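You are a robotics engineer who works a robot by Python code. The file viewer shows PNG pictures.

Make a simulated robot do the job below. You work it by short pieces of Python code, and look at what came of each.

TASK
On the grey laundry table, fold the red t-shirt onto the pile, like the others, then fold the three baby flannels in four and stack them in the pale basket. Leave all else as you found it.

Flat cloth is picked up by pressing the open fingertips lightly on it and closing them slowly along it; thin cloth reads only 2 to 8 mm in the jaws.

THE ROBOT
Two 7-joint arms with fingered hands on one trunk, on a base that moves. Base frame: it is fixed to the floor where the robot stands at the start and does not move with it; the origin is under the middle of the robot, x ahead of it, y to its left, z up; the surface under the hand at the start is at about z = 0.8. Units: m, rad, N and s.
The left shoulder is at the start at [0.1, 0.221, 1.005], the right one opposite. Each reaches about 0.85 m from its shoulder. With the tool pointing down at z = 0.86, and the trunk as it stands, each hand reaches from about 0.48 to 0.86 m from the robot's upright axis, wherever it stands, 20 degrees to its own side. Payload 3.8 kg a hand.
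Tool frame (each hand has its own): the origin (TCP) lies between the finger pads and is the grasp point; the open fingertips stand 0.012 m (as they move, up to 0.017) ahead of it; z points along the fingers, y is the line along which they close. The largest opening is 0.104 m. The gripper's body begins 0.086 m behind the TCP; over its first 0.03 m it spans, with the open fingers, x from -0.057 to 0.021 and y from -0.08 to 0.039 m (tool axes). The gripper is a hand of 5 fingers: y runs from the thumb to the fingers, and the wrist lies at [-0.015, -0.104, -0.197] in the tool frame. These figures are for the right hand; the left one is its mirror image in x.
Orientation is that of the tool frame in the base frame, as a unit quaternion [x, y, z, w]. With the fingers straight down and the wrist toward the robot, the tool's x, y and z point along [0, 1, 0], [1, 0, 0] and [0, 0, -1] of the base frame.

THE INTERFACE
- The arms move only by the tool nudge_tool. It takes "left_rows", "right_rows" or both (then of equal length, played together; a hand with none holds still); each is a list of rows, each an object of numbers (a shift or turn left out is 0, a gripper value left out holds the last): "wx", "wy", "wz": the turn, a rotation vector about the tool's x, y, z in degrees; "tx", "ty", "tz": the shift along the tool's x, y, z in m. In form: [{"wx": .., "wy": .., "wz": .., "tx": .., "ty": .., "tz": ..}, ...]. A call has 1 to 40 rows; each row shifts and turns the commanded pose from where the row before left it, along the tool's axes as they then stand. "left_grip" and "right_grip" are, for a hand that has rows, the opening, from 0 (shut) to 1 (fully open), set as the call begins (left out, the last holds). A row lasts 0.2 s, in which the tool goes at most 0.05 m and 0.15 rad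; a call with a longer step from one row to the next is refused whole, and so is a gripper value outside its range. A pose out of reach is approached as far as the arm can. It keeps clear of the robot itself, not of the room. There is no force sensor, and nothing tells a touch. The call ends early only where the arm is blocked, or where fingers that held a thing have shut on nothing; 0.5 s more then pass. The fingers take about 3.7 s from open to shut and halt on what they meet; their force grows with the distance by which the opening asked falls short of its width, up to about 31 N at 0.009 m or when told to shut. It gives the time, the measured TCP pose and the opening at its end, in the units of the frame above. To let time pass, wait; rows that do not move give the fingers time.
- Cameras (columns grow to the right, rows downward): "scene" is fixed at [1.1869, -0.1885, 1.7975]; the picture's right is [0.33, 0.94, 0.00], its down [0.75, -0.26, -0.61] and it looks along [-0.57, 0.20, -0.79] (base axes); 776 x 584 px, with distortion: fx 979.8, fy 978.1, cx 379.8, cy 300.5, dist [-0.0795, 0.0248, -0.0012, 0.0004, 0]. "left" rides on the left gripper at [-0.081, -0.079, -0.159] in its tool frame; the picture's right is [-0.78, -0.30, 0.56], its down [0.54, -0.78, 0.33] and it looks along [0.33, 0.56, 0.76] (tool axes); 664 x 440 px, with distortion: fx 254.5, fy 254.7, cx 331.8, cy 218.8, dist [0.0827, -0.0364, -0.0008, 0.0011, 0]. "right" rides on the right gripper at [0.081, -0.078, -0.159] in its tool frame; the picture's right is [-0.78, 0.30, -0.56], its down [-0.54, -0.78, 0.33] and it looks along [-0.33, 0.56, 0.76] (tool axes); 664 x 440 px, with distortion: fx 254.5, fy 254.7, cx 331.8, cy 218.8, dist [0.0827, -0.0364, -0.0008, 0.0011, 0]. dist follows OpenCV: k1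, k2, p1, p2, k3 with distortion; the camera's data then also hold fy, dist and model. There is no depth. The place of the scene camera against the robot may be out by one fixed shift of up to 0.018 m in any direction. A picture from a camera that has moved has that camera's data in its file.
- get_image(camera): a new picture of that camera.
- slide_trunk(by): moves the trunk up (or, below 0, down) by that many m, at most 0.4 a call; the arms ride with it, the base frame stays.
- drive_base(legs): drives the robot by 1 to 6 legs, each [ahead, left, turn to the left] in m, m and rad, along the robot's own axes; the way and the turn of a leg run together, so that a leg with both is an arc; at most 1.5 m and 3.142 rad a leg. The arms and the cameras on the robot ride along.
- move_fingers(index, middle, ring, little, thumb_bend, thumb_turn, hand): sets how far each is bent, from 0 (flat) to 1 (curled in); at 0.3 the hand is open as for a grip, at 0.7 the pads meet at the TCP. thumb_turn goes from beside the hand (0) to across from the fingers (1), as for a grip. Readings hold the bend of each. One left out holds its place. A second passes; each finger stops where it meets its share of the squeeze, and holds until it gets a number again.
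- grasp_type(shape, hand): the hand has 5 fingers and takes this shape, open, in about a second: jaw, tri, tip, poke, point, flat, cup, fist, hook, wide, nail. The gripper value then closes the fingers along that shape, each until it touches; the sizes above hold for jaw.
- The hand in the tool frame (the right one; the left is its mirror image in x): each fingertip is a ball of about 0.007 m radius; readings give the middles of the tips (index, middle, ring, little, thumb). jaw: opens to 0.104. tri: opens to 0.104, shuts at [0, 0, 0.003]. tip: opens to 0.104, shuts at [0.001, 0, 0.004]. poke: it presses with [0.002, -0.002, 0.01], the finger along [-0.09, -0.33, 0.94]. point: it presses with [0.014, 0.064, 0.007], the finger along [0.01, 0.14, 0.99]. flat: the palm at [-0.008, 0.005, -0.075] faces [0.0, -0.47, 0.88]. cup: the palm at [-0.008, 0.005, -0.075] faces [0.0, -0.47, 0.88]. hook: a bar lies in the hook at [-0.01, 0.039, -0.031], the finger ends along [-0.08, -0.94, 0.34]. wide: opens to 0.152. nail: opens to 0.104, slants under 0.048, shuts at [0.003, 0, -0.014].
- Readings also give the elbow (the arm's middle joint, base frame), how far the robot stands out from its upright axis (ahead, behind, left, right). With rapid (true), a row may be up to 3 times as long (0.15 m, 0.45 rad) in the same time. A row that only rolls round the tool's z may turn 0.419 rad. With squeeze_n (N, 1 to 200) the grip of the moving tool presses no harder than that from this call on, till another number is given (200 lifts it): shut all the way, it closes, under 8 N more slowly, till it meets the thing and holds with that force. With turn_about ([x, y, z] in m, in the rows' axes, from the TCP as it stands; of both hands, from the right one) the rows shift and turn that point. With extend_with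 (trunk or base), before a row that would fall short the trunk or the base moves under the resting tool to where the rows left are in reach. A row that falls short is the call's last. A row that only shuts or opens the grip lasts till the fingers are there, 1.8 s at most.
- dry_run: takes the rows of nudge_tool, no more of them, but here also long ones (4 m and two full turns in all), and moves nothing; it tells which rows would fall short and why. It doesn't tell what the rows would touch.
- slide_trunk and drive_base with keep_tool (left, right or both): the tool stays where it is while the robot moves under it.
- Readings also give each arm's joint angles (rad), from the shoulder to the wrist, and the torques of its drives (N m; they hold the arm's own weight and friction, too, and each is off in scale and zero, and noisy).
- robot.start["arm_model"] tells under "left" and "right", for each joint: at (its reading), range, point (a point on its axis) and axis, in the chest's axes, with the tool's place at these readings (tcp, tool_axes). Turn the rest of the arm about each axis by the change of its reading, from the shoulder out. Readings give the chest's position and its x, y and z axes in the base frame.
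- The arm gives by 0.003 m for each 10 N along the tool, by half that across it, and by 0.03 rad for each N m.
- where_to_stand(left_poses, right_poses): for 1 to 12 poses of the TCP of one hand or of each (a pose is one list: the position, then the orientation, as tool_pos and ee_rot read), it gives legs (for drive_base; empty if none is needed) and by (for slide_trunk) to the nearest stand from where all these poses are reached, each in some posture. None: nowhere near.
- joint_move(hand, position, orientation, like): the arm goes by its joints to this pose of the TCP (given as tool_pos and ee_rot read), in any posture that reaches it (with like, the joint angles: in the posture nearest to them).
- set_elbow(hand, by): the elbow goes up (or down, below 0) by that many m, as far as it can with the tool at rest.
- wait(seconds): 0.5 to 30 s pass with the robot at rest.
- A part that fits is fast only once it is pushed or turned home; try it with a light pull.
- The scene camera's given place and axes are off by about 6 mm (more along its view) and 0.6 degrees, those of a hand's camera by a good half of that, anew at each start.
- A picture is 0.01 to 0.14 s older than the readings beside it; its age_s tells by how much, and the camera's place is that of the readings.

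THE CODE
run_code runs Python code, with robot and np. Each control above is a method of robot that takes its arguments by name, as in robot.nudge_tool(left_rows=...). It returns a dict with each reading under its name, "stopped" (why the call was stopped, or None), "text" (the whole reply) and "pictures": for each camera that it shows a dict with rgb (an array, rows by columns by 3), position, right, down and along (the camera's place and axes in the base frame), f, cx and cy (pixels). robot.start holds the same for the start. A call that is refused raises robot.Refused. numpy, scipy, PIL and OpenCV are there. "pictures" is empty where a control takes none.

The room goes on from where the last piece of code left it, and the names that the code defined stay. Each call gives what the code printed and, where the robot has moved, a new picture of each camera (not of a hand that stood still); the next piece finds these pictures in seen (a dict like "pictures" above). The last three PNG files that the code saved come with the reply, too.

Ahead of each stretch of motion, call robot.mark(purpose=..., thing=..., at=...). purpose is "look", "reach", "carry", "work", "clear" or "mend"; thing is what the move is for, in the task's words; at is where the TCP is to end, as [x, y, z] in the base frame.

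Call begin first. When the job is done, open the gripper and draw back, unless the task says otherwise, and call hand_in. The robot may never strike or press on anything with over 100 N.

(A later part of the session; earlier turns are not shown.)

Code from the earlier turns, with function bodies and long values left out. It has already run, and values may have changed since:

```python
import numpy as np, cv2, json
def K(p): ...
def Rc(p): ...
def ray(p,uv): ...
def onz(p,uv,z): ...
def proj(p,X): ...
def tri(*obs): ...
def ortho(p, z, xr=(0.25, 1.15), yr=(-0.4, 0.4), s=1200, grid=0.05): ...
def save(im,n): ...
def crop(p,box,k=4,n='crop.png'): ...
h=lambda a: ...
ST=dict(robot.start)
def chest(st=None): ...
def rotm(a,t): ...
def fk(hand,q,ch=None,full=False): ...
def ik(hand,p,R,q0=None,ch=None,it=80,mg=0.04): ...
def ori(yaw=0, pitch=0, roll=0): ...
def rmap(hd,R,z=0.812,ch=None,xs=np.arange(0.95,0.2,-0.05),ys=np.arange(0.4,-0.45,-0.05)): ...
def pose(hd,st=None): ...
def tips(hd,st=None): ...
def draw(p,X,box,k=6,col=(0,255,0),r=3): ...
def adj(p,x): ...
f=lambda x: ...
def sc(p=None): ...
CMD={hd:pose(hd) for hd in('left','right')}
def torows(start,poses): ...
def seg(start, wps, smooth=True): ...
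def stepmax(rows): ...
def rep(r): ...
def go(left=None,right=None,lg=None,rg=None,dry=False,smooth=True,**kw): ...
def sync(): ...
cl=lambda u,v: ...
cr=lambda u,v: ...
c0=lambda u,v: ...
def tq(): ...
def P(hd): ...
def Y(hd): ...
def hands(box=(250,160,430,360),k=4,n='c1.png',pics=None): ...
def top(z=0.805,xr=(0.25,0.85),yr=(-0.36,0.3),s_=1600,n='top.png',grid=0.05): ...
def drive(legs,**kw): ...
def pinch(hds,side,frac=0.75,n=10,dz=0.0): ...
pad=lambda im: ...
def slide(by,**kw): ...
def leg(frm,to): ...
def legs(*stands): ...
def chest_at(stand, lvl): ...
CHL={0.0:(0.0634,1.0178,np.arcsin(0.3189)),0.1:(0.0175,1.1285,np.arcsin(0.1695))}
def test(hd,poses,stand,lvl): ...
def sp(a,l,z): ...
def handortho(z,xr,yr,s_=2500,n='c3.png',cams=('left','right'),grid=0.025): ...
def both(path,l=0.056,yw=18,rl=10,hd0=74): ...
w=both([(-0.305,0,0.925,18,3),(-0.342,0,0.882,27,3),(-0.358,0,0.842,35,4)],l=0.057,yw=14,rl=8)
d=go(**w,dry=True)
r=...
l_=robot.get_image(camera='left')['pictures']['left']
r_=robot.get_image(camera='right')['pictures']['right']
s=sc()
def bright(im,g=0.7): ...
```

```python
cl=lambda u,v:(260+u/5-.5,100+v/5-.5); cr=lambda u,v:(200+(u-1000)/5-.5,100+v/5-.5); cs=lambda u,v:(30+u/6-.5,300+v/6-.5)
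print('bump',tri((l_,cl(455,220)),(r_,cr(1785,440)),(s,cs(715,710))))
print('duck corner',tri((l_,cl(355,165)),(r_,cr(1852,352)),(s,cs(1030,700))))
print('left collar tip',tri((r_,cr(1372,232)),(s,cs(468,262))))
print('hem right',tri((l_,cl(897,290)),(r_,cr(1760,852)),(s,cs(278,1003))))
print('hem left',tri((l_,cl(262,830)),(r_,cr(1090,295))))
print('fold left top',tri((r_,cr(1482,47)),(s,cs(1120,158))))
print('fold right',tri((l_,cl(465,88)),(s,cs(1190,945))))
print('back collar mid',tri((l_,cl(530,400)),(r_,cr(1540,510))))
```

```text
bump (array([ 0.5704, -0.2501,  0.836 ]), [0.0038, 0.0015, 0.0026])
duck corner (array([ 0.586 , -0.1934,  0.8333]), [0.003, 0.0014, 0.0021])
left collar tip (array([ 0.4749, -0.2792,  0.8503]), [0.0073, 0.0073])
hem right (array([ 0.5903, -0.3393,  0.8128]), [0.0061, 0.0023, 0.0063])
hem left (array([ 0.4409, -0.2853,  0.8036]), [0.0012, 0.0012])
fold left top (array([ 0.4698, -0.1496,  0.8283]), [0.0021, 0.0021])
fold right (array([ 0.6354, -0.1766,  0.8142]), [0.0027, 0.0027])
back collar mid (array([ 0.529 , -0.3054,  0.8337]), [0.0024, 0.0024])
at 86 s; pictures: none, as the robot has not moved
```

```python
print(ST['right_joint angles'],ST['left_joint angles'])
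for lvl in (0.1,0.15,0.2):
  for st in ((0.465,-0.76,1.53),(0.51,-0.765,1.53)):
    print(lvl,st,test('left',[([0.478,-0.285,0.82],ori(74-18,0,-8)),([0.476,-0.335,0.82],ori(87-18,0,-8)),([0.474,-0.36,0.812],ori(87-15,45))],st,lvl),
      test('right',[([0.574,-0.315,0.82],ori(74+18,0,8)),([0.576,-0.34,0.82],ori(87+18,0,8)),([0.578,-0.365,0.812],ori(87+15,45))],st,lvl))
```

```text
[0.463, 0.881, -0.922, 2.51, -0.031, -1.358, 1.237] [0.714, 0.897, -0.997, 2.339, 0.435, -0.981, 0.834]
0.1 (0.465, -0.76, 1.53) ['ok(q4 1.99 q6 -1.17)', 'ok(q4 2.20 q6 -1.36)', 'ok(q4 2.27 q6 -1.14)'] ['ok(q4 2.25 q6 -1.40)', 'ok(q4 2.31 q6 -1.25)', 'ok(q4 2.38 q6 -0.83)']
0.1 (0.51, -0.765, 1.53) ['ok(q4 2.03 q6 -1.11)', 'ok(q4 2.26 q6 -1.26)', 'ok(q4 2.33 q6 -1.02)'] ['ok(q4 2.19 q6 -1.49)', 'ok(q4 2.26 q6 -1.36)', 'ok(q4 2.33 q6 -0.94)']
0.15 (0.465, -0.76, 1.53) ['ok(q4 1.82 q6 -1.01)', 'ok(q4 2.04 q6 -1.19)', 'ok(q4 2.05 q6 -0.98)'] ['ok(q4 2.09 q6 -1.23)', 'ok(q4 2.14 q6 -1.08)', 'ok(q4 2.15 q6 -0.72)']
0.15 (0.51, -0.765, 1.53) ['ok(q4 1.85 q6 -0.96)', 'ok(q4 2.09 q6 -1.11)', 'ok(q4 2.11 q6 -0.88)'] ['ok(q4 2.02 q6 -1.30)', 'ok(q4 2.09 q6 -1.17)', 'ok(q4 2.11 q6 -0.82)']
0.2 (0.465, -0.76, 1.53) ['ok(q4 1.61 q6 -0.85)', 'ok(q4 1.84 q6 -1.03)', 'ok(q4 1.81 q6 -0.84)'] ['ok(q4 1.88 q6 -1.06)', 'ok(q4 1.94 q6 -0.92)', 'ok(q4 1.90 q6 -0.59)']
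0.2 (0.51, -0.765, 1.53) ['ok(q4 1.64 q6 -0.80)', 'ok(q4 1.89 q6 -0.96)', 'ok(q4 1.86 q6 -0.73)'] ['ok(q4 1.83 q6 -1.13)', 'ok(q4 1.89 q6 -1.00)', 'ok(q4 1.86 q6 -0.70)']
at 86 s; pictures: none, as the robot has not moved
```

```python
robot.mark(purpose='reach',thing='red t-shirt, folded bundle',at=[0.467,-0.285,0.825])
r=slide(0.05)
x,y,a=ST['robot x, y, heading']; cp=np.array(ST['chest position']); CHL[0.15]=(float((cp[:2]-[x,y])@[np.cos(a),np.sin(a)]),cp[2],float(np.arcsin(-ST['chest axes'][0][2]))); print(CHL)
OL=ori(74-18,0,-8); OR=ori(74+18,0,8)
def tcp_for(hd,R,pt,idx=(0,1)):
    t=np.array(ST[hd+'_fingertips'])[list(idx)].mean(0); return np.array(pt,float)-R@t
pl=tcp_for('left',OL,[0.478,-0.264,0.82]); pr=tcp_for('right',OR,[0.574,-0.294,0.82]); print(pl,pr)
Lw=[([pl[0],pl[1],0.875],OL,4),([pl[0],pl[1],0.84],None,3),([pl[0],pl[1],0.825],None,3)]
Rw=[([pr[0],pr[1],0.875],OR,4),([pr[0],pr[1],0.84],None,3),([pr[0],pr[1],0.825],None,3)]
d=go(left=Lw,right=Rw,dry=True)
if 'every row is in reach' in d['text']:
    r=go(left=Lw,right=Rw); tq()
    hands(box=(130,120,530,380),k=2,n='c5.png'); s=top(0.815,(0.35,0.75),(-0.4,-0.05),2400)
```

```text
t 87.1 stopped None base [0.4652, -0.7606, 1.53]
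  left [ 0.4509 -0.336   0.8834] dev mm [0. 0. 0.] deg [0. 0. 0.] w 0.0261 [0.6, 0.6, 0.6, 0.6, 0.6, 1.0]
  right [ 0.5613 -0.3605  0.8821] dev mm [0. 0. 0.] deg [0. 0. 0.] w 0.0281 [0.6, 0.6, 0.6, 0.6, 0.59, 1.0]
 chest [0.4627, -0.7587, 1.1797] [[0.0378, 0.993, -0.1115], [-0.9993, 0.038, -0.0001], [0.0042, 0.1114, 0.9938]] [-0.252, 0.204] [0.48, 0.38, 0.48, 0.43]
{0.0: (0.0634, 1.0178, np.float64(0.32456866369177856)), 0.1: (0.0175, 1.1285, np.float64(0.17032230583973024)), 0.15: (0.0017964565679118396, np.float64(1.1797), 0.11173233480733619)}
[ 0.4683995  -0.28182967  0.82437244] [ 0.57277658 -0.31410494  0.82355239]
{'left_rows': array([0.021, 0.061]), 'right_rows': array([0.018, 0.067])}
every row is in reach
left fingertips at the last pose, as now bent (base frame): [[0.485, -0.269, 0.823], [0.471, -0.259, 0.821], [0.457, -0.249, 0.822], [0.445, -0.238, 0.832], [0.457, -0.299, 0.823]]
right fingertips at the last pose, as now bent (base frame): [[0.566, -0.295, 0.823], [0.582, -0.294, 0.821], [0.6, -0.293, 0.822], [0.616, -0.29, 0.832], [0.573, -0.336, 0.823]]
t 89.6 stopped None base [0.4652, -0.7605, 1.53]
  left [ 0.4688 -0.2814  0.8265] dev mm [0.4 0.4 1.5] deg [ 0.2 -0.3 -0.1] w 0.0261 [0.6, 0.6, 0.6, 0.6, 0.6, 1.0]
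  right [ 0.5731 -0.3148  0.8263] dev mm [ 0.3 -0.7  1.3] deg [ 0.   0.  -0.2] w 0.0236 [0.64, 0.61, 0.65, 0.65, 0.62, 1.0]
    left [11.3, 0.63, 4.93, 5.82, -0.12, 0.64, 0.03] tipz [0.8164 0.8141 0.8159 0.8257 0.8159]
    right [8.41, 1.75, 3.21, 5.16, -0.29, 0.58, -0.08] tipz [0.817  0.8141 0.8153 0.8251 0.8176]
at 90 s; pictures: scene, right, left, c5.png, top.png
```

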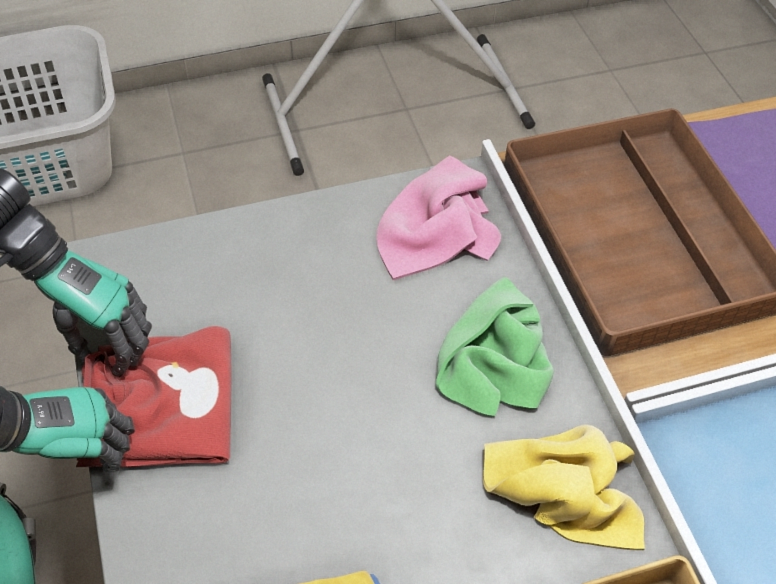

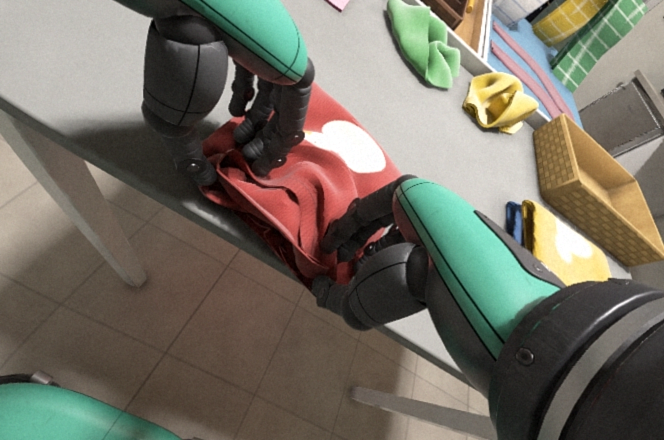

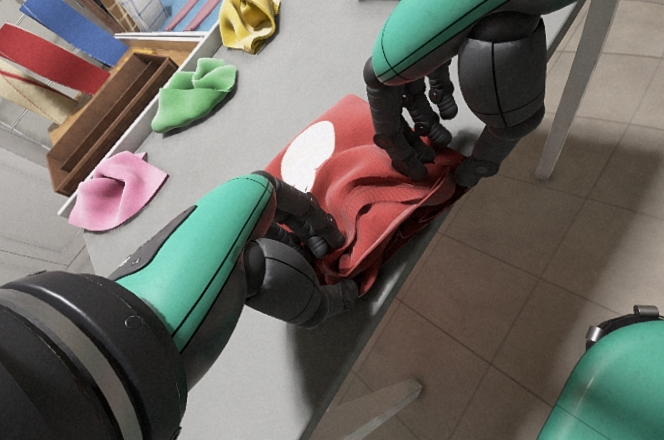

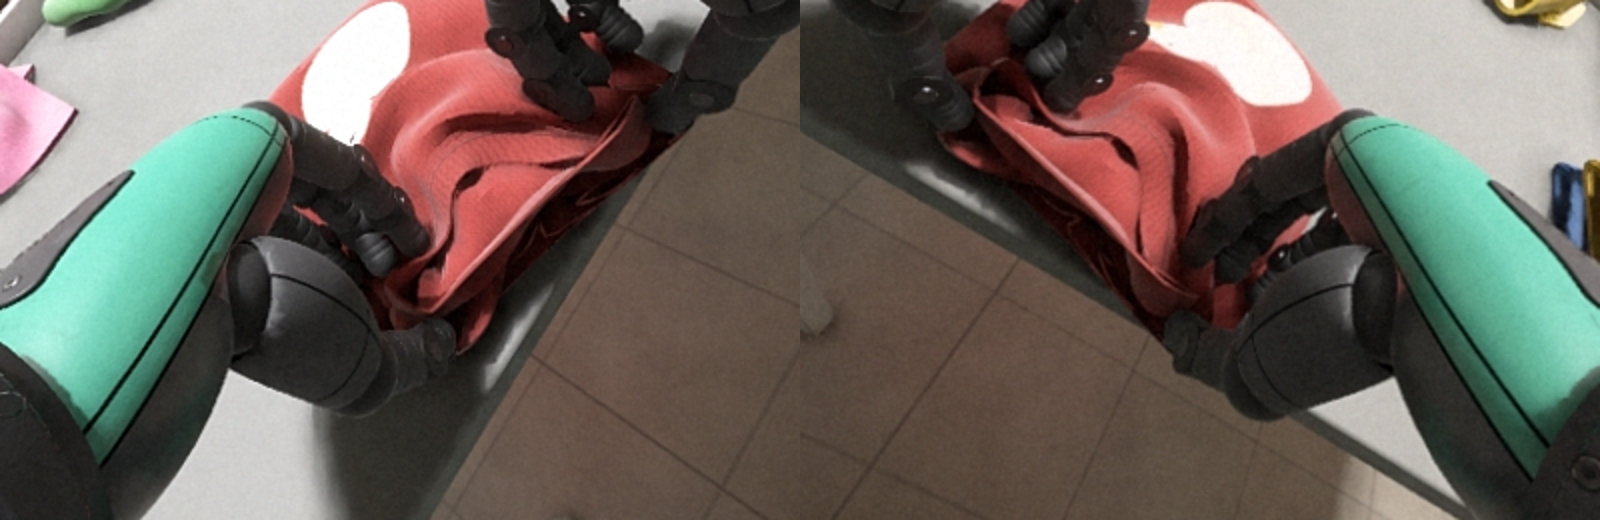

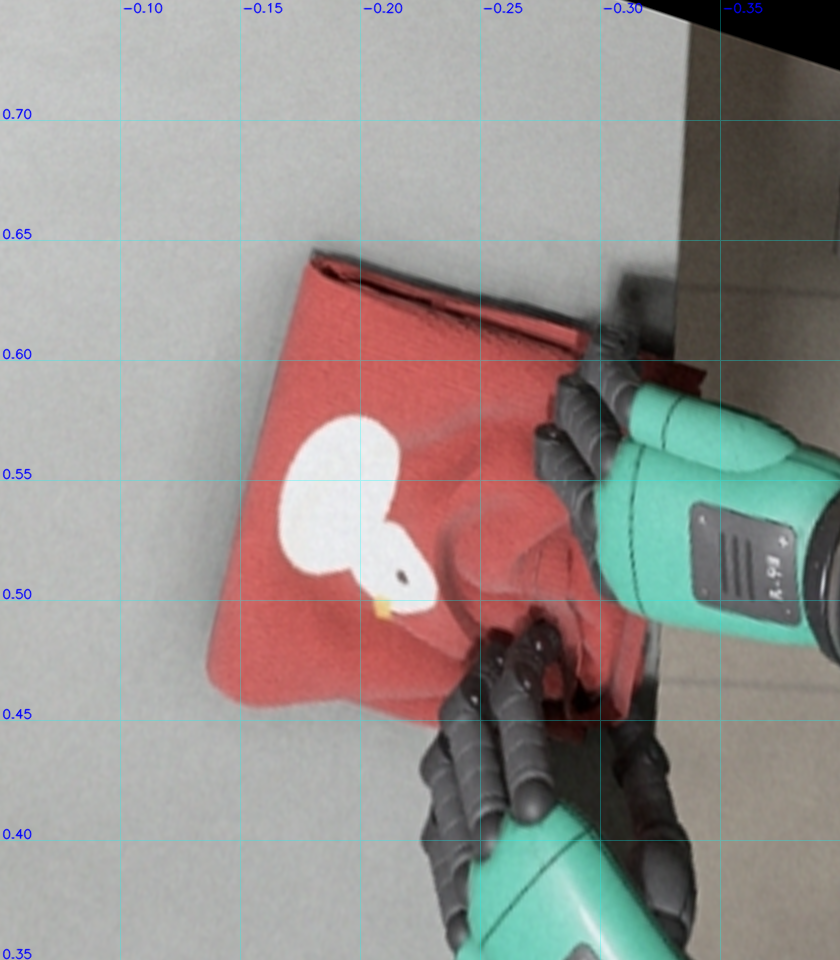

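```python
robot.mark(purpose='work',thing='red t-shirt, slide the open end over the table edge',at=[0.47,-0.333,0.824])
OL=ori(87-18,0,-8); OR=ori(87+18,0,8)
pl=tcp_for('left',OL,[0.476,-0.313,0.82]); pr=tcp_for('right',OR,[0.576,-0.319,0.82])
Lw=[([pl[0],pl[1],0.824],OL,9)]; Rw=[([pr[0],pr[1],0.824],OR,9)]
d=go(left=Lw,right=Rw,dry=True)
if 'every row is in reach' in d['text']:
    r=go(left=Lw,right=Rw); tq()
    hands(box=(130,120,530,380),k=2,n='c5.png'); s=top(0.808,(0.35,0.75),(-0.4,-0.05),2400)
```

```text
{'left_rows': array([0.006, 0.025]), 'right_rows': array([0.003, 0.025])}
every row is in reach
left fingertips at the last pose, as now bent (base frame): [[0.484, -0.316, 0.822], [0.468, -0.31, 0.82], [0.452, -0.303, 0.821], [0.438, -0.295, 0.831], [0.463, -0.352, 0.822]]
right fingertips at the last pose, as now bent (base frame): [[0.568, -0.322, 0.822], [0.584, -0.316, 0.82], [0.602, -0.316, 0.821], [0.617, -0.31, 0.831], [0.582, -0.352, 0.823]]
t 92.1 stopped None base [0.4652, -0.7605, 1.53]
  left [ 0.4709 -0.3325  0.8254] dev mm [0.2 0.  1.4] deg [ 0.  -0.4  0.1] w 0.026 [0.6, 0.6, 0.6, 0.6, 0.6, 1.0]
  right [ 0.5787 -0.3367  0.8252] dev mm [ 0.2 -0.3  1.2] deg [ 0.1 -0.1 -0.1] w 0.0204 [0.63, 0.62, 0.67, 0.67, 0.63, 1.0]
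    left [10.35, -0.13, 3.67, 5.55, -0.21, 0.58, -0.03] tipz [0.8153 0.8129 0.8147 0.8243 0.8149]
    right [7.9, 2.55, 3.86, 4.88, -0.11, 0.54, -0.05] tipz [0.815  0.8133 0.8134 0.8245 0.8157]
at 92 s; pictures: scene, right, left, c5.png, top.png
```

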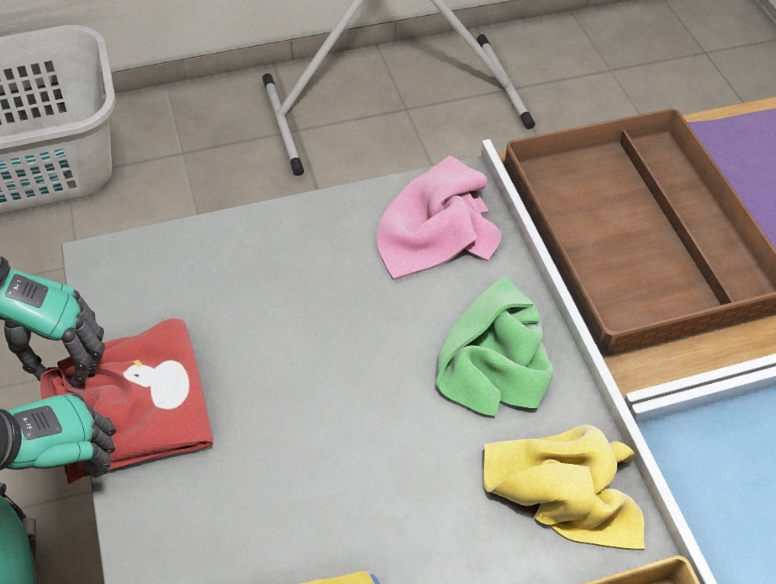

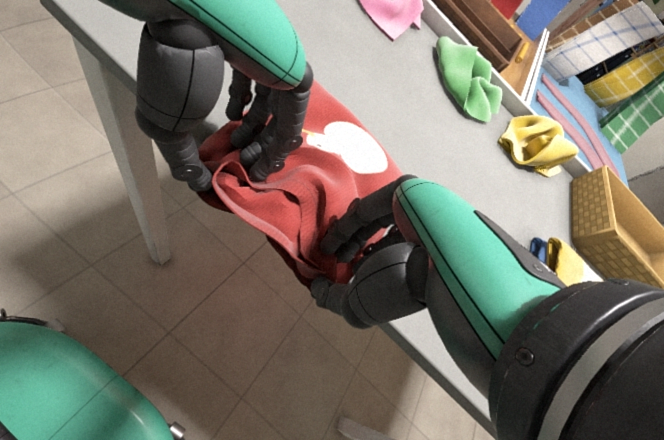

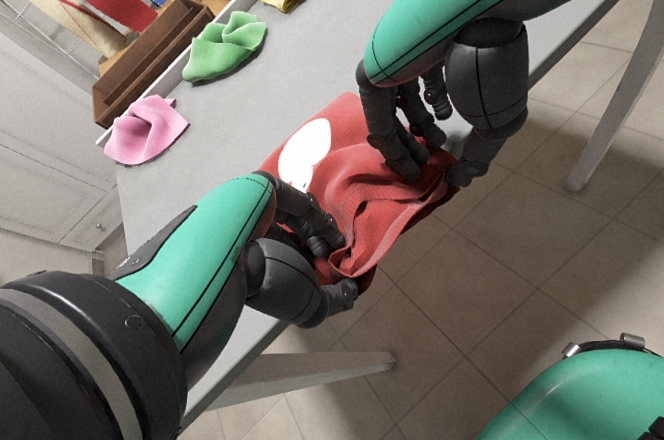

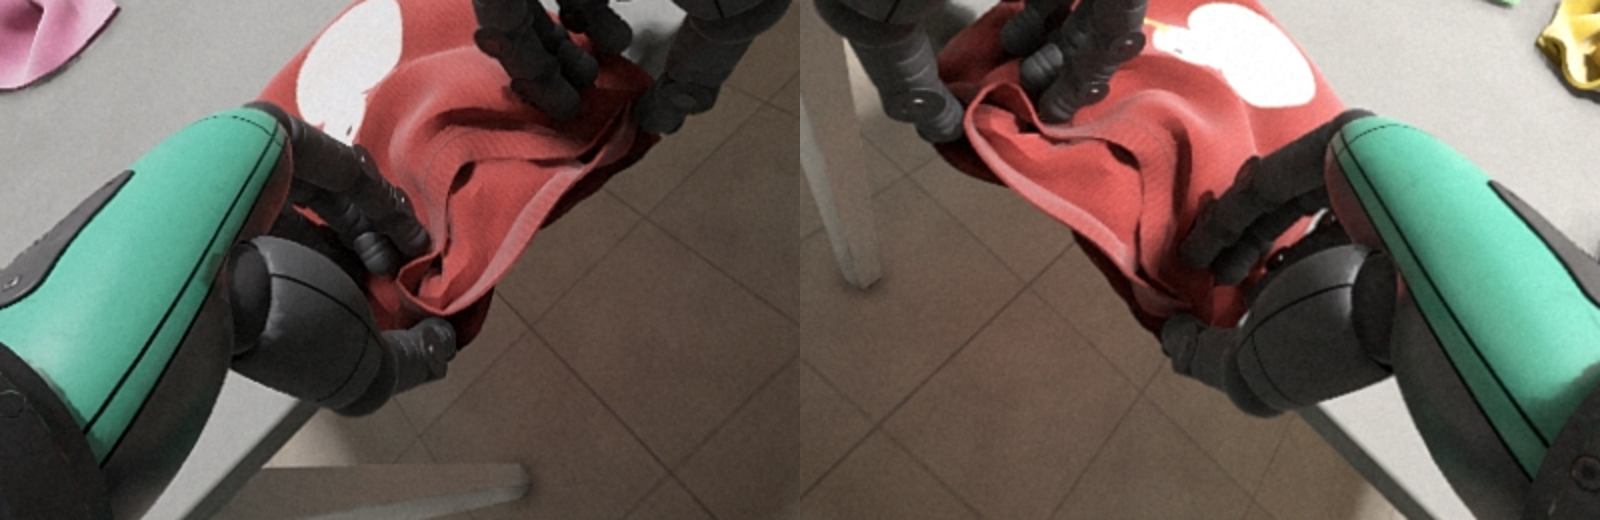

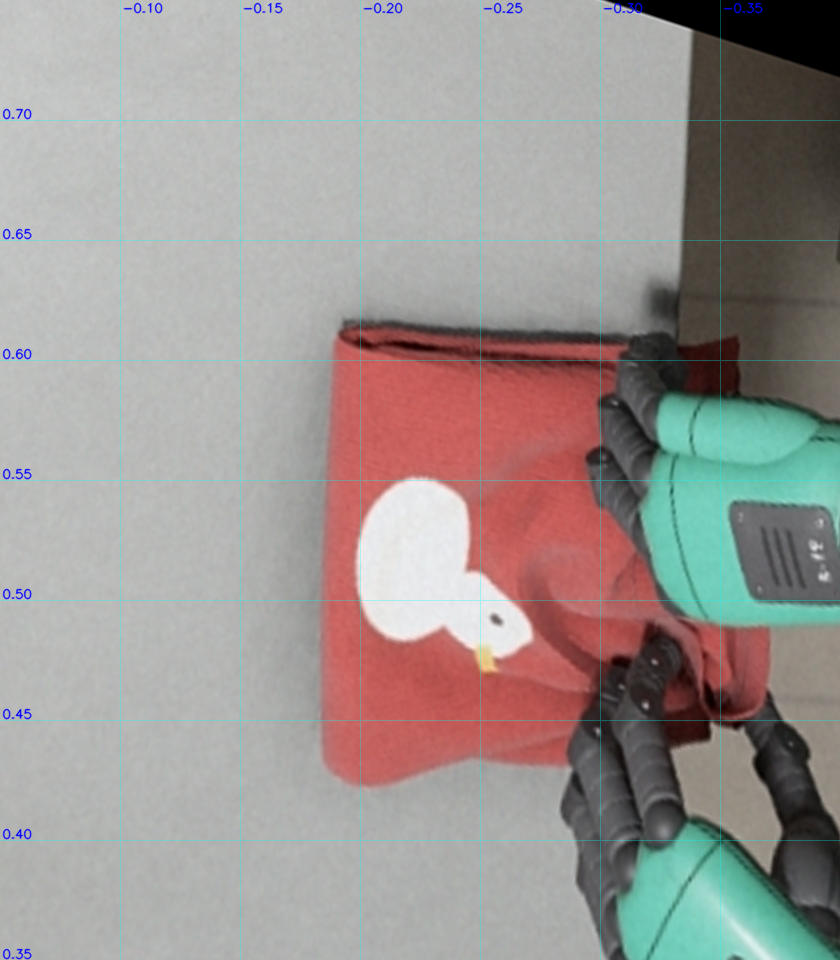

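```python
def yedge(x): return -0.317-0.0455*(x-0.25)
def fing(hd,R,pt,w):  # TCP that puts the fingers' tip middle at pt, for opening w
    return np.array(pt,float)-R@np.array([0,w/2+0.007,0.0035])
PT=55; YW=22
def O2(hd,pt,yw=YW,rl=0): sg=1 if hd=='right' else -1; return ori(87.4+sg*yw,pt,sg*rl)
W={}
for hd,x in(('left',0.468),('right',0.577)):
    ye=yedge(x); Rf=O2(hd,PT)
    end=np.array([x,ye-0.0035,0.810])-Rf@np.array([0,0,0.003])
    fp=end+Rf@np.array([0,0.042,0.0035])
    W[hd]=[(fing(hd,O2(hd,5,19,6),[fp[0],ye+0.016,0.836],0.04),O2(hd,5,19,6),3),
           (fing(hd,O2(hd,20,20,4),[fp[0],ye+0.019,0.843],0.068),O2(hd,20,20,4),4),
           (fing(hd,O2(hd,38,21,2),fp,0.07),O2(hd,38,21,2),3),(end,Rf,3)]
    print(hd,end.round(3),fp.round(3),(end+Rf@np.array([0,-0.042,0.003])).round(3))
d=go(**W,dry=True)
if 'every row is in reach' in d['text']:
    r=go(left=[(P('left')+[0,-0.009,0],None,2)],right=[(P('right')+[0,-0.004,0],None,2)])
    robot.mark(purpose='reach',thing='red t-shirt, all layers of the open end',at=W['left'][-1][0].tolist())
    r=go(**W,lg=0.07/0.104,rg=0.07/0.104); tq()
    hands(box=(130,100,530,400),k=2,n='c5.png'); s=top(0.808,(0.35,0.75),(-0.42,-0.1),2400)
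```

```text
left [ 0.467 -0.333  0.812] [ 0.478 -0.308  0.844] [ 0.458 -0.352  0.776]
right [ 0.578 -0.338  0.812] [ 0.569 -0.312  0.844] [ 0.585 -0.358  0.776]
{'left_rows': array([0.007, 0.105]), 'right_rows': array([0.007, 0.105])}
every row is in reach
left fingertips at the last pose, as now bent (base frame): [[0.479, -0.322, 0.827], [0.463, -0.315, 0.827], [0.447, -0.31, 0.83], [0.429, -0.312, 0.839], [0.463, -0.341, 0.794]]
right fingertips at the last pose, as now bent (base frame): [[0.568, -0.328, 0.824], [0.584, -0.322, 0.826], [0.602, -0.322, 0.822], [0.619, -0.326, 0.831], [0.58, -0.345, 0.797]]
t 93.3 stopped None base [0.4652, -0.7605, 1.53]
  left [ 0.4712 -0.3413  0.8254] dev mm [0.5 0.2 1.4] deg [ 0.  -0.3 -0. ] w 0.0267 [0.6, 0.6, 0.6, 0.6, 0.6, 1.0]
  right [ 0.5787 -0.3413  0.8244] dev mm [ 0.2 -0.9  0.4] deg [ 0.1 -0.1 -0.3] w 0.0204 [0.63, 0.62, 0.67, 0.67, 0.63, 1.0]
t 96.4 stopped None base [0.4651, -0.7605, 1.53]
  left [ 0.467  -0.3333  0.8127] dev mm [ 0.  -0.6  1. ] deg [-0.  -0.2 -0. ] w 0.0698 [0.43, 0.43, 0.43, 0.43, 0.43, 0.99]
  right [ 0.5772 -0.3381  0.8121] dev mm [-0.6 -0.4  0.4] deg [ 0.2 -0.3 -0.2] w 0.0681 [0.43, 0.43, 0.43, 0.45, 0.44, 0.99]
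    left [4.84, 0.71, 1.57, 7.93, -0.43, -0.43, -0.06] tipz [0.8373 0.8376 0.8385 0.8491 0.7689]
    right [1.15, 1.3, 0.07, 7.35, 0.24, 0.91, 0.03] tipz [0.837  0.8372 0.8395 0.8458 0.7687]
at 96 s; pictures: scene, right, left, c5.png, top.png
```

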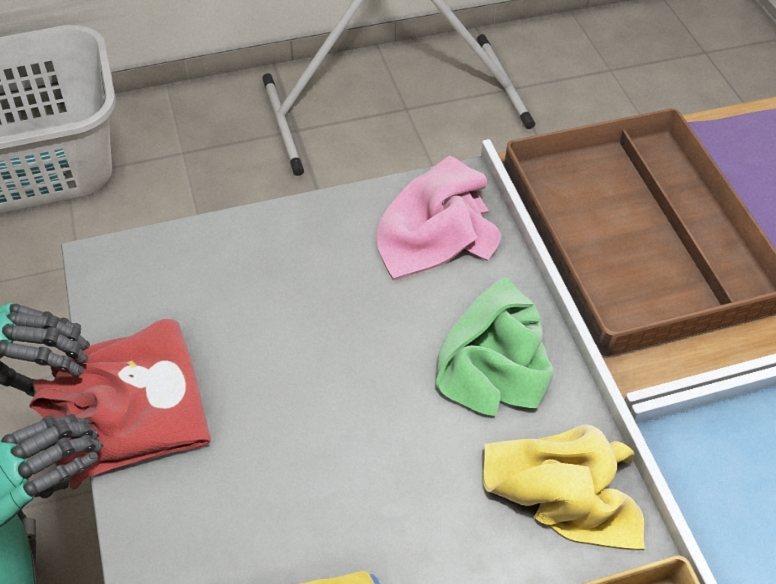

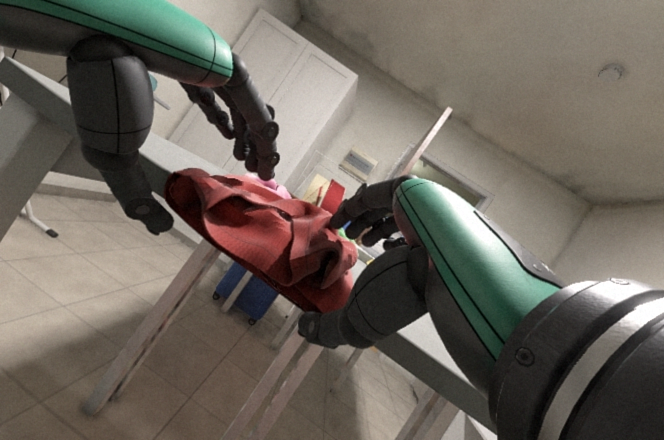

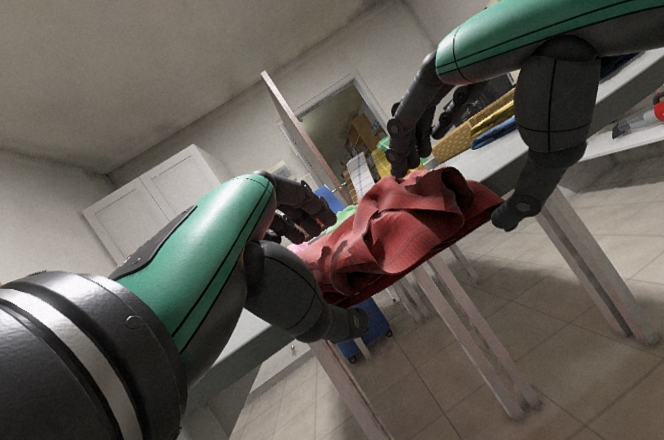

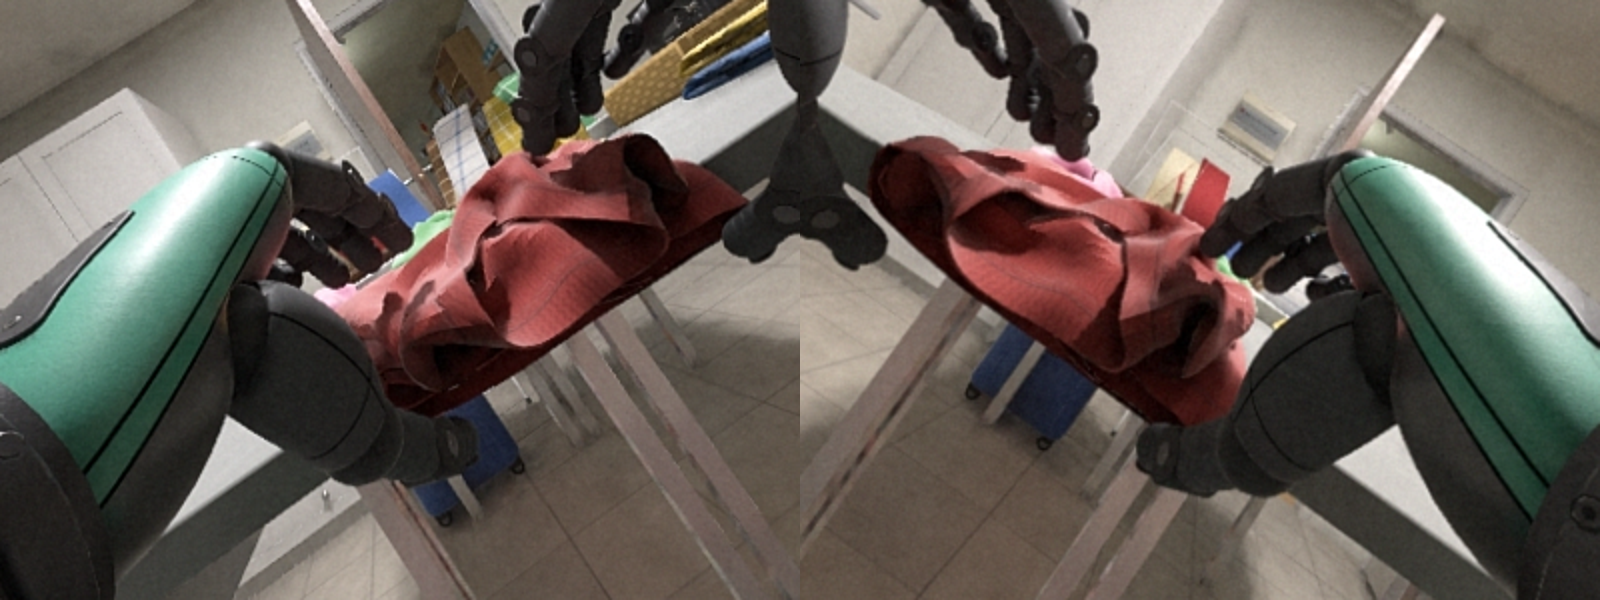

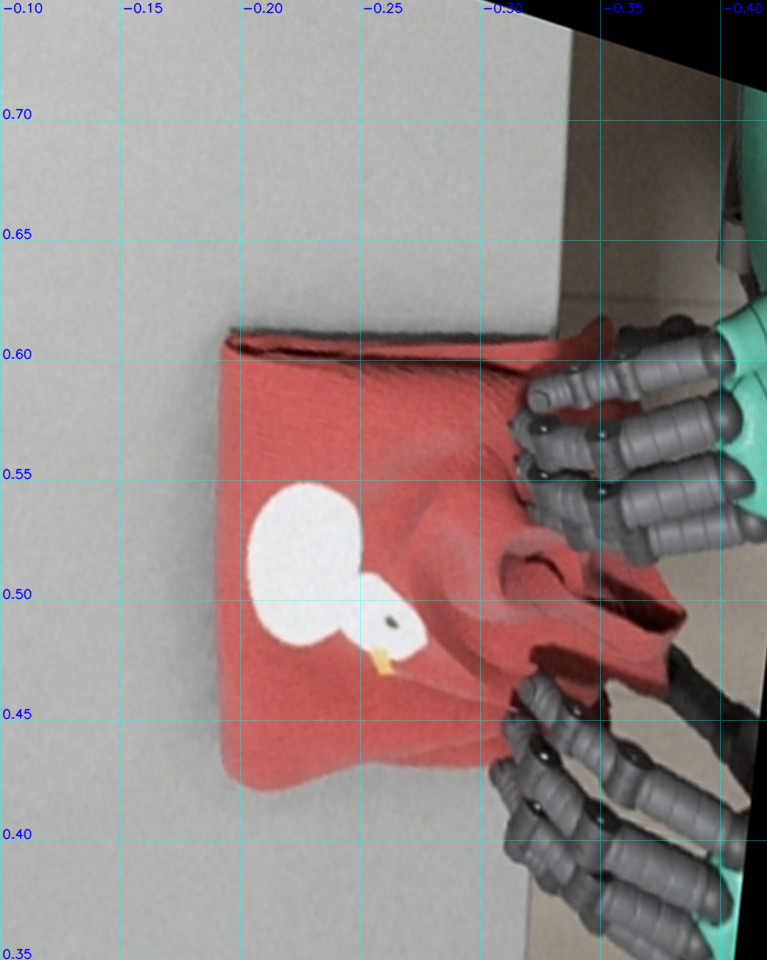

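```python
l_=robot.get_image(camera='left')['pictures']['left']; r_=robot.get_image(camera='right')['pictures']['right']; s=sc()
save(np.hstack([bright(crop(l_,(270,150,550,350),4,None),0.55),]),'c1.png')
save(np.hstack([bright(crop(r_,(120,150,400,360),4,None),0.55),]),'c2.png')
crop(s,(0,300,230,510),5,'c3.png');
```

```text
at 96 s; pictures: c1.png, c2.png, c3.png
```

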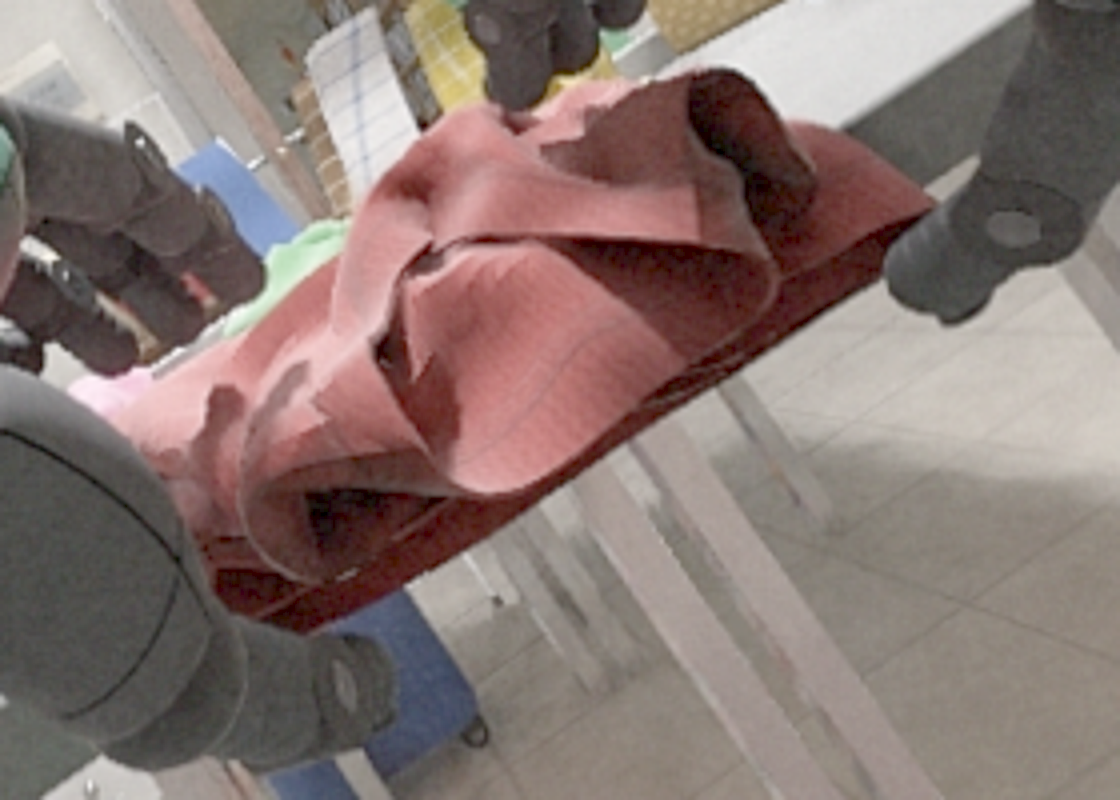

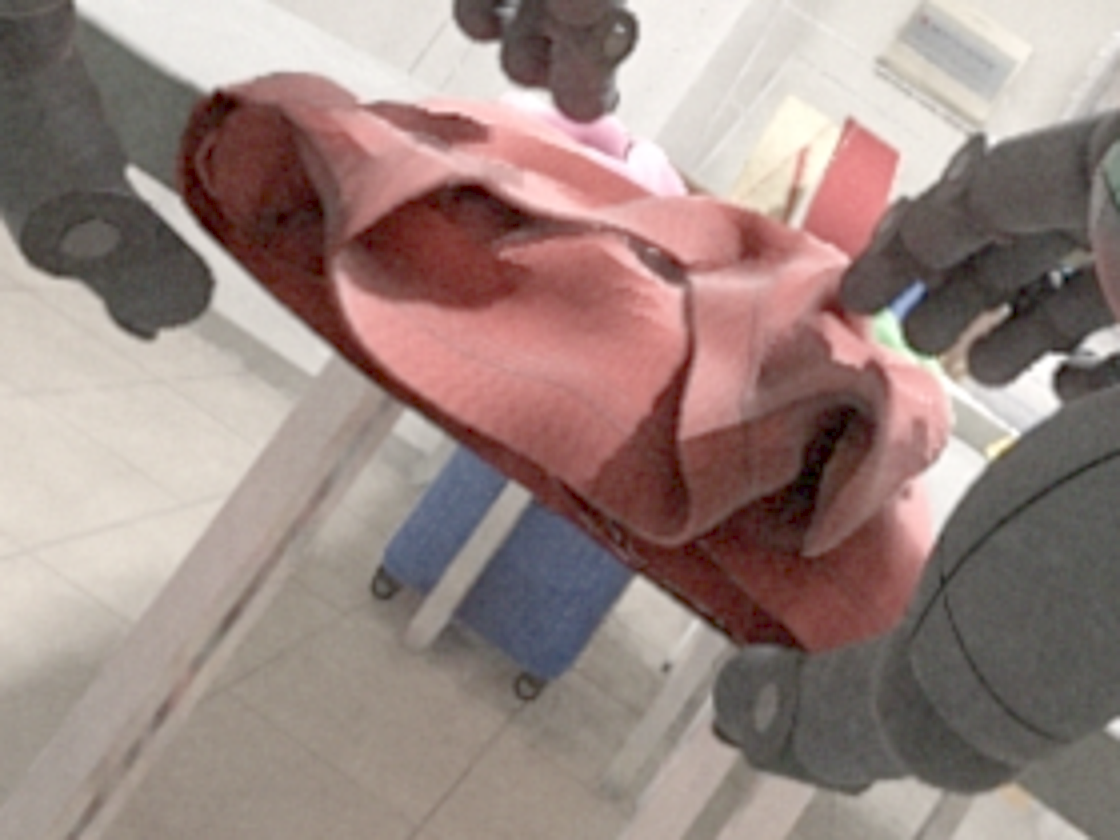

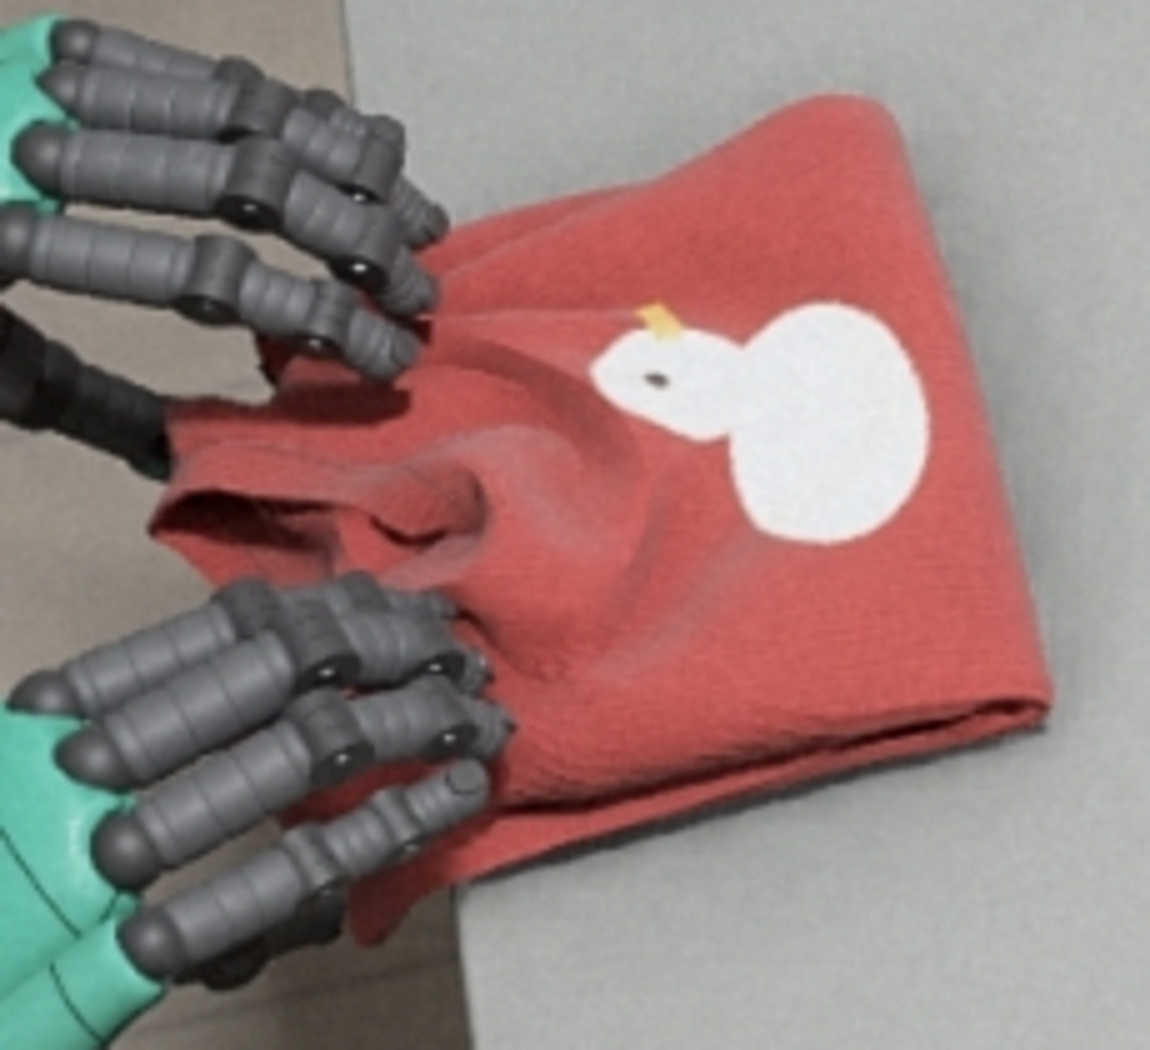

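```python
pl,pr=P('left'),P('right')
r=go(left=[(pl+[0.002,0.003,-0.002],O2('left',55,19),4),(pl+[-0.009,0.001,0],O2('left',55,17),5),(pl+[-0.009,0.001,0],None,4)],
     right=[(pr+[-0.001,0.004,-0.003],O2('right',55,19),4),(pr+[0.011,0.001,0],O2('right',55,17),5),(pr+[0.011,0.001,0],None,4)],lg=0,rg=0,smooth=False); tq()
def zoom3():
    l_=robot.get_image(camera='left')['pictures']['left']; r_=robot.get_image(camera='right')['pictures']['right']
    save(np.hstack([bright(crop(l_,(270,130,550,370),3,None),0.6),bright(crop(r_,(120,130,400,370),3,None),0.6)]),'c1.png')
zoom3(); s=top(0.812,(0.35,0.75),(-0.42,-0.1),2400)
```

```text
t 99.5 stopped None base [0.4652, -0.7605, 1.53]
  left [ 0.4588 -0.3317  0.8141] dev mm [ 0.8 -0.   2.4] deg [-0.  -0.2 -0.1] w 0.0 [0.67, 0.7, 0.72, 0.72, 0.68, 1.0]
  right [ 0.5879 -0.3373  0.8133] dev mm [-0.9 -0.6  1.6] deg [-0.  -0.   0.1] w 0.0 [0.7, 0.71, 0.72, 0.44, 0.68, 1.0]
    left [3.17, 1.42, 0.81, 6.16, -0.28, -0.35, 0.03] tipz [0.81   0.809  0.8073 0.8145 0.7963]
    right [0.19, 0.32, -0.4, 6.65, 0.08, 0.56, -0.09] tipz [0.8062 0.8055 0.8064 0.8482 0.7929]
at 101 s; pictures: scene, right, left, c1.png, top.png
```

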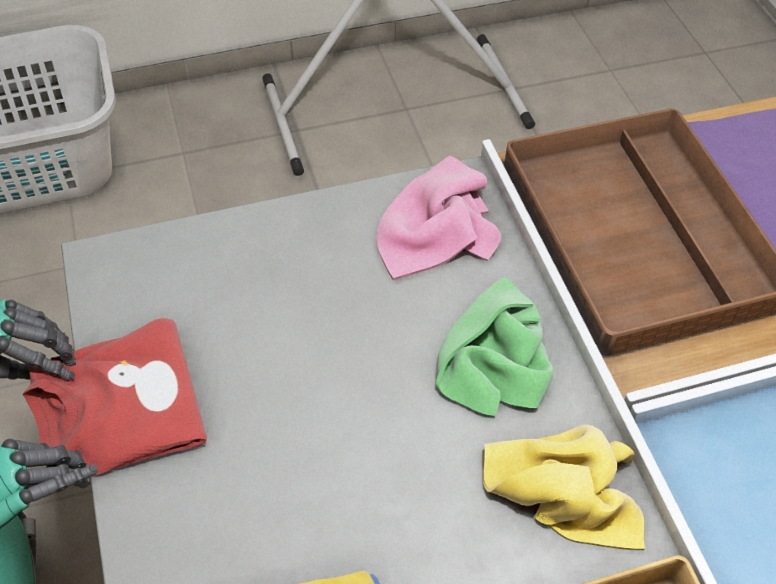

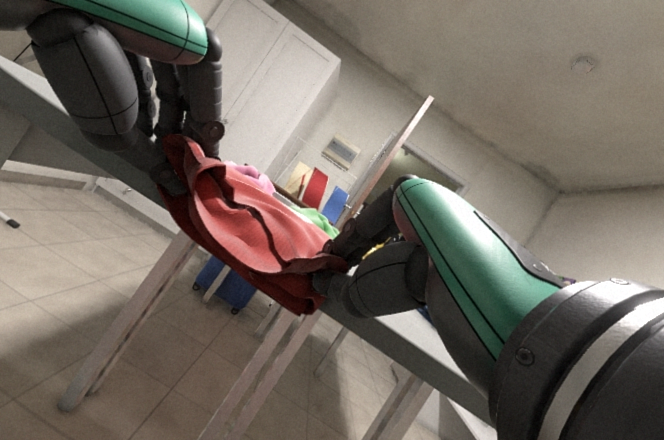

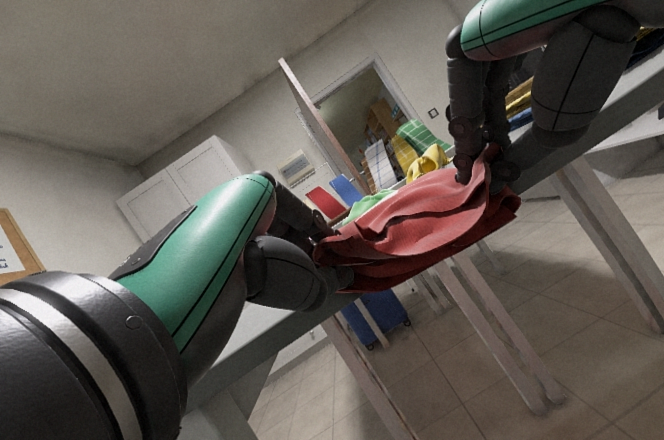

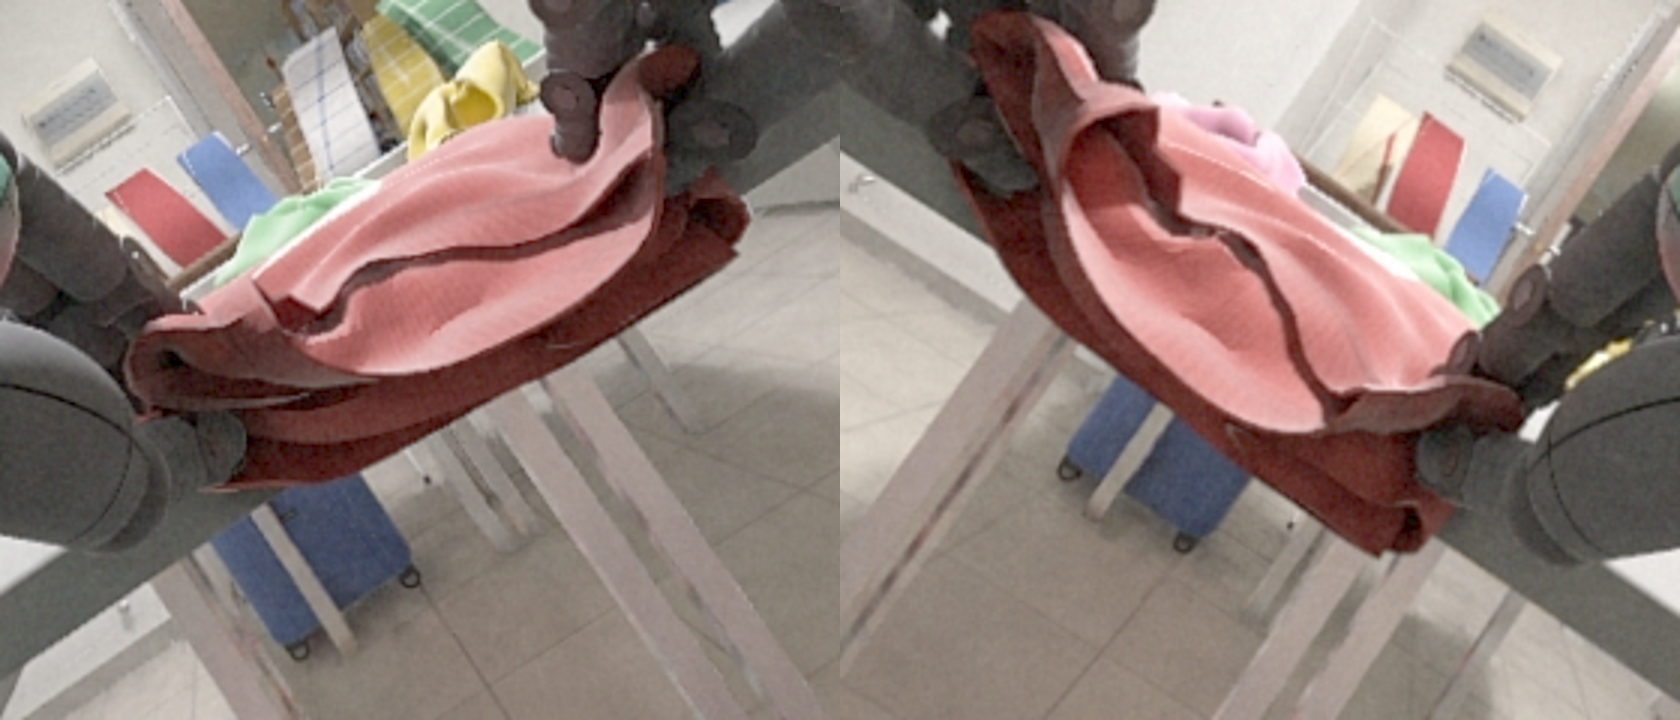

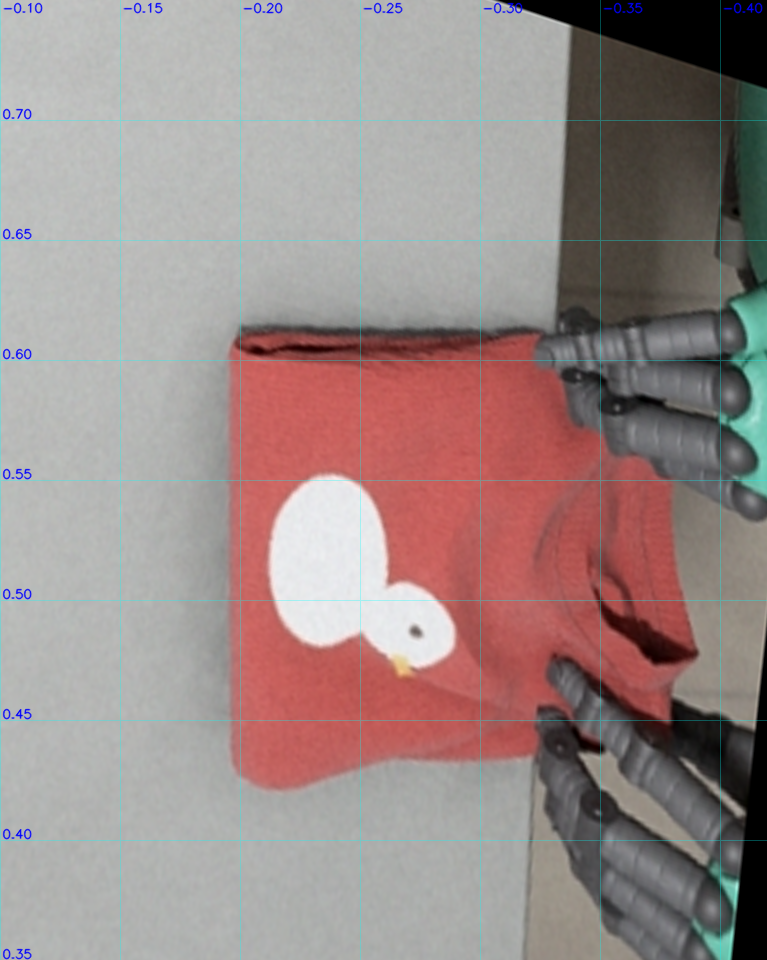

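```python
l_=robot.get_image(camera='left')['pictures']['left']; r_=robot.get_image(camera='right')['pictures']['right']
cl=lambda u,v:(270+u/3-.5,130+v/3-.5); cr=lambda u,v:(120+(u-840)/3-.5,130+v/3-.5)
print('right corner',tri((l_,cl(748,212)),(r_,cr(1418,548))),tri((l_,cl(738,252)),(r_,cr(1382,555))))
print('mid mark',tri((l_,cl(550,346)),(r_,cr(1232,428))))
print('left',tri((l_,cl(205,488)),(r_,cr(958,168))),tri((l_,cl(355,475)),(r_,cr(1025,295))))
print('thumbs',tips('left')[4],tips('right')[4], yedge(0.45),yedge(0.59))
save(np.hstack([bright(crop(l_,(290,215,400,315),7,None),0.5),bright(crop(l_,(450,130,560,230),7,None),0.5)]),'c1.png')
save(np.hstack([bright(crop(r_,(130,125,240,235),7,None),0.5),bright(crop(r_,(260,225,370,335),7,None),0.5)]),'c2.png')
```

```text
right corner (array([ 0.5999, -0.3269,  0.7765]), [0.0017, 0.0017]) (array([ 0.5934, -0.3251,  0.7691]), [0.0015, 0.0015])
mid mark (array([ 0.5422, -0.324 ,  0.7751]), [0.001, 0.001])
left (array([ 0.4466, -0.3137,  0.7913]), [0.001, 0.001]) (array([ 0.4822, -0.3259,  0.7761]), [0.0005, 0.0005])
thumbs [ 0.45726293 -0.33582383  0.80326665] [ 0.5889283  -0.34165102  0.79994817] -0.3261 -0.33247
at 101 s; pictures: c1.png, c2.png
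```

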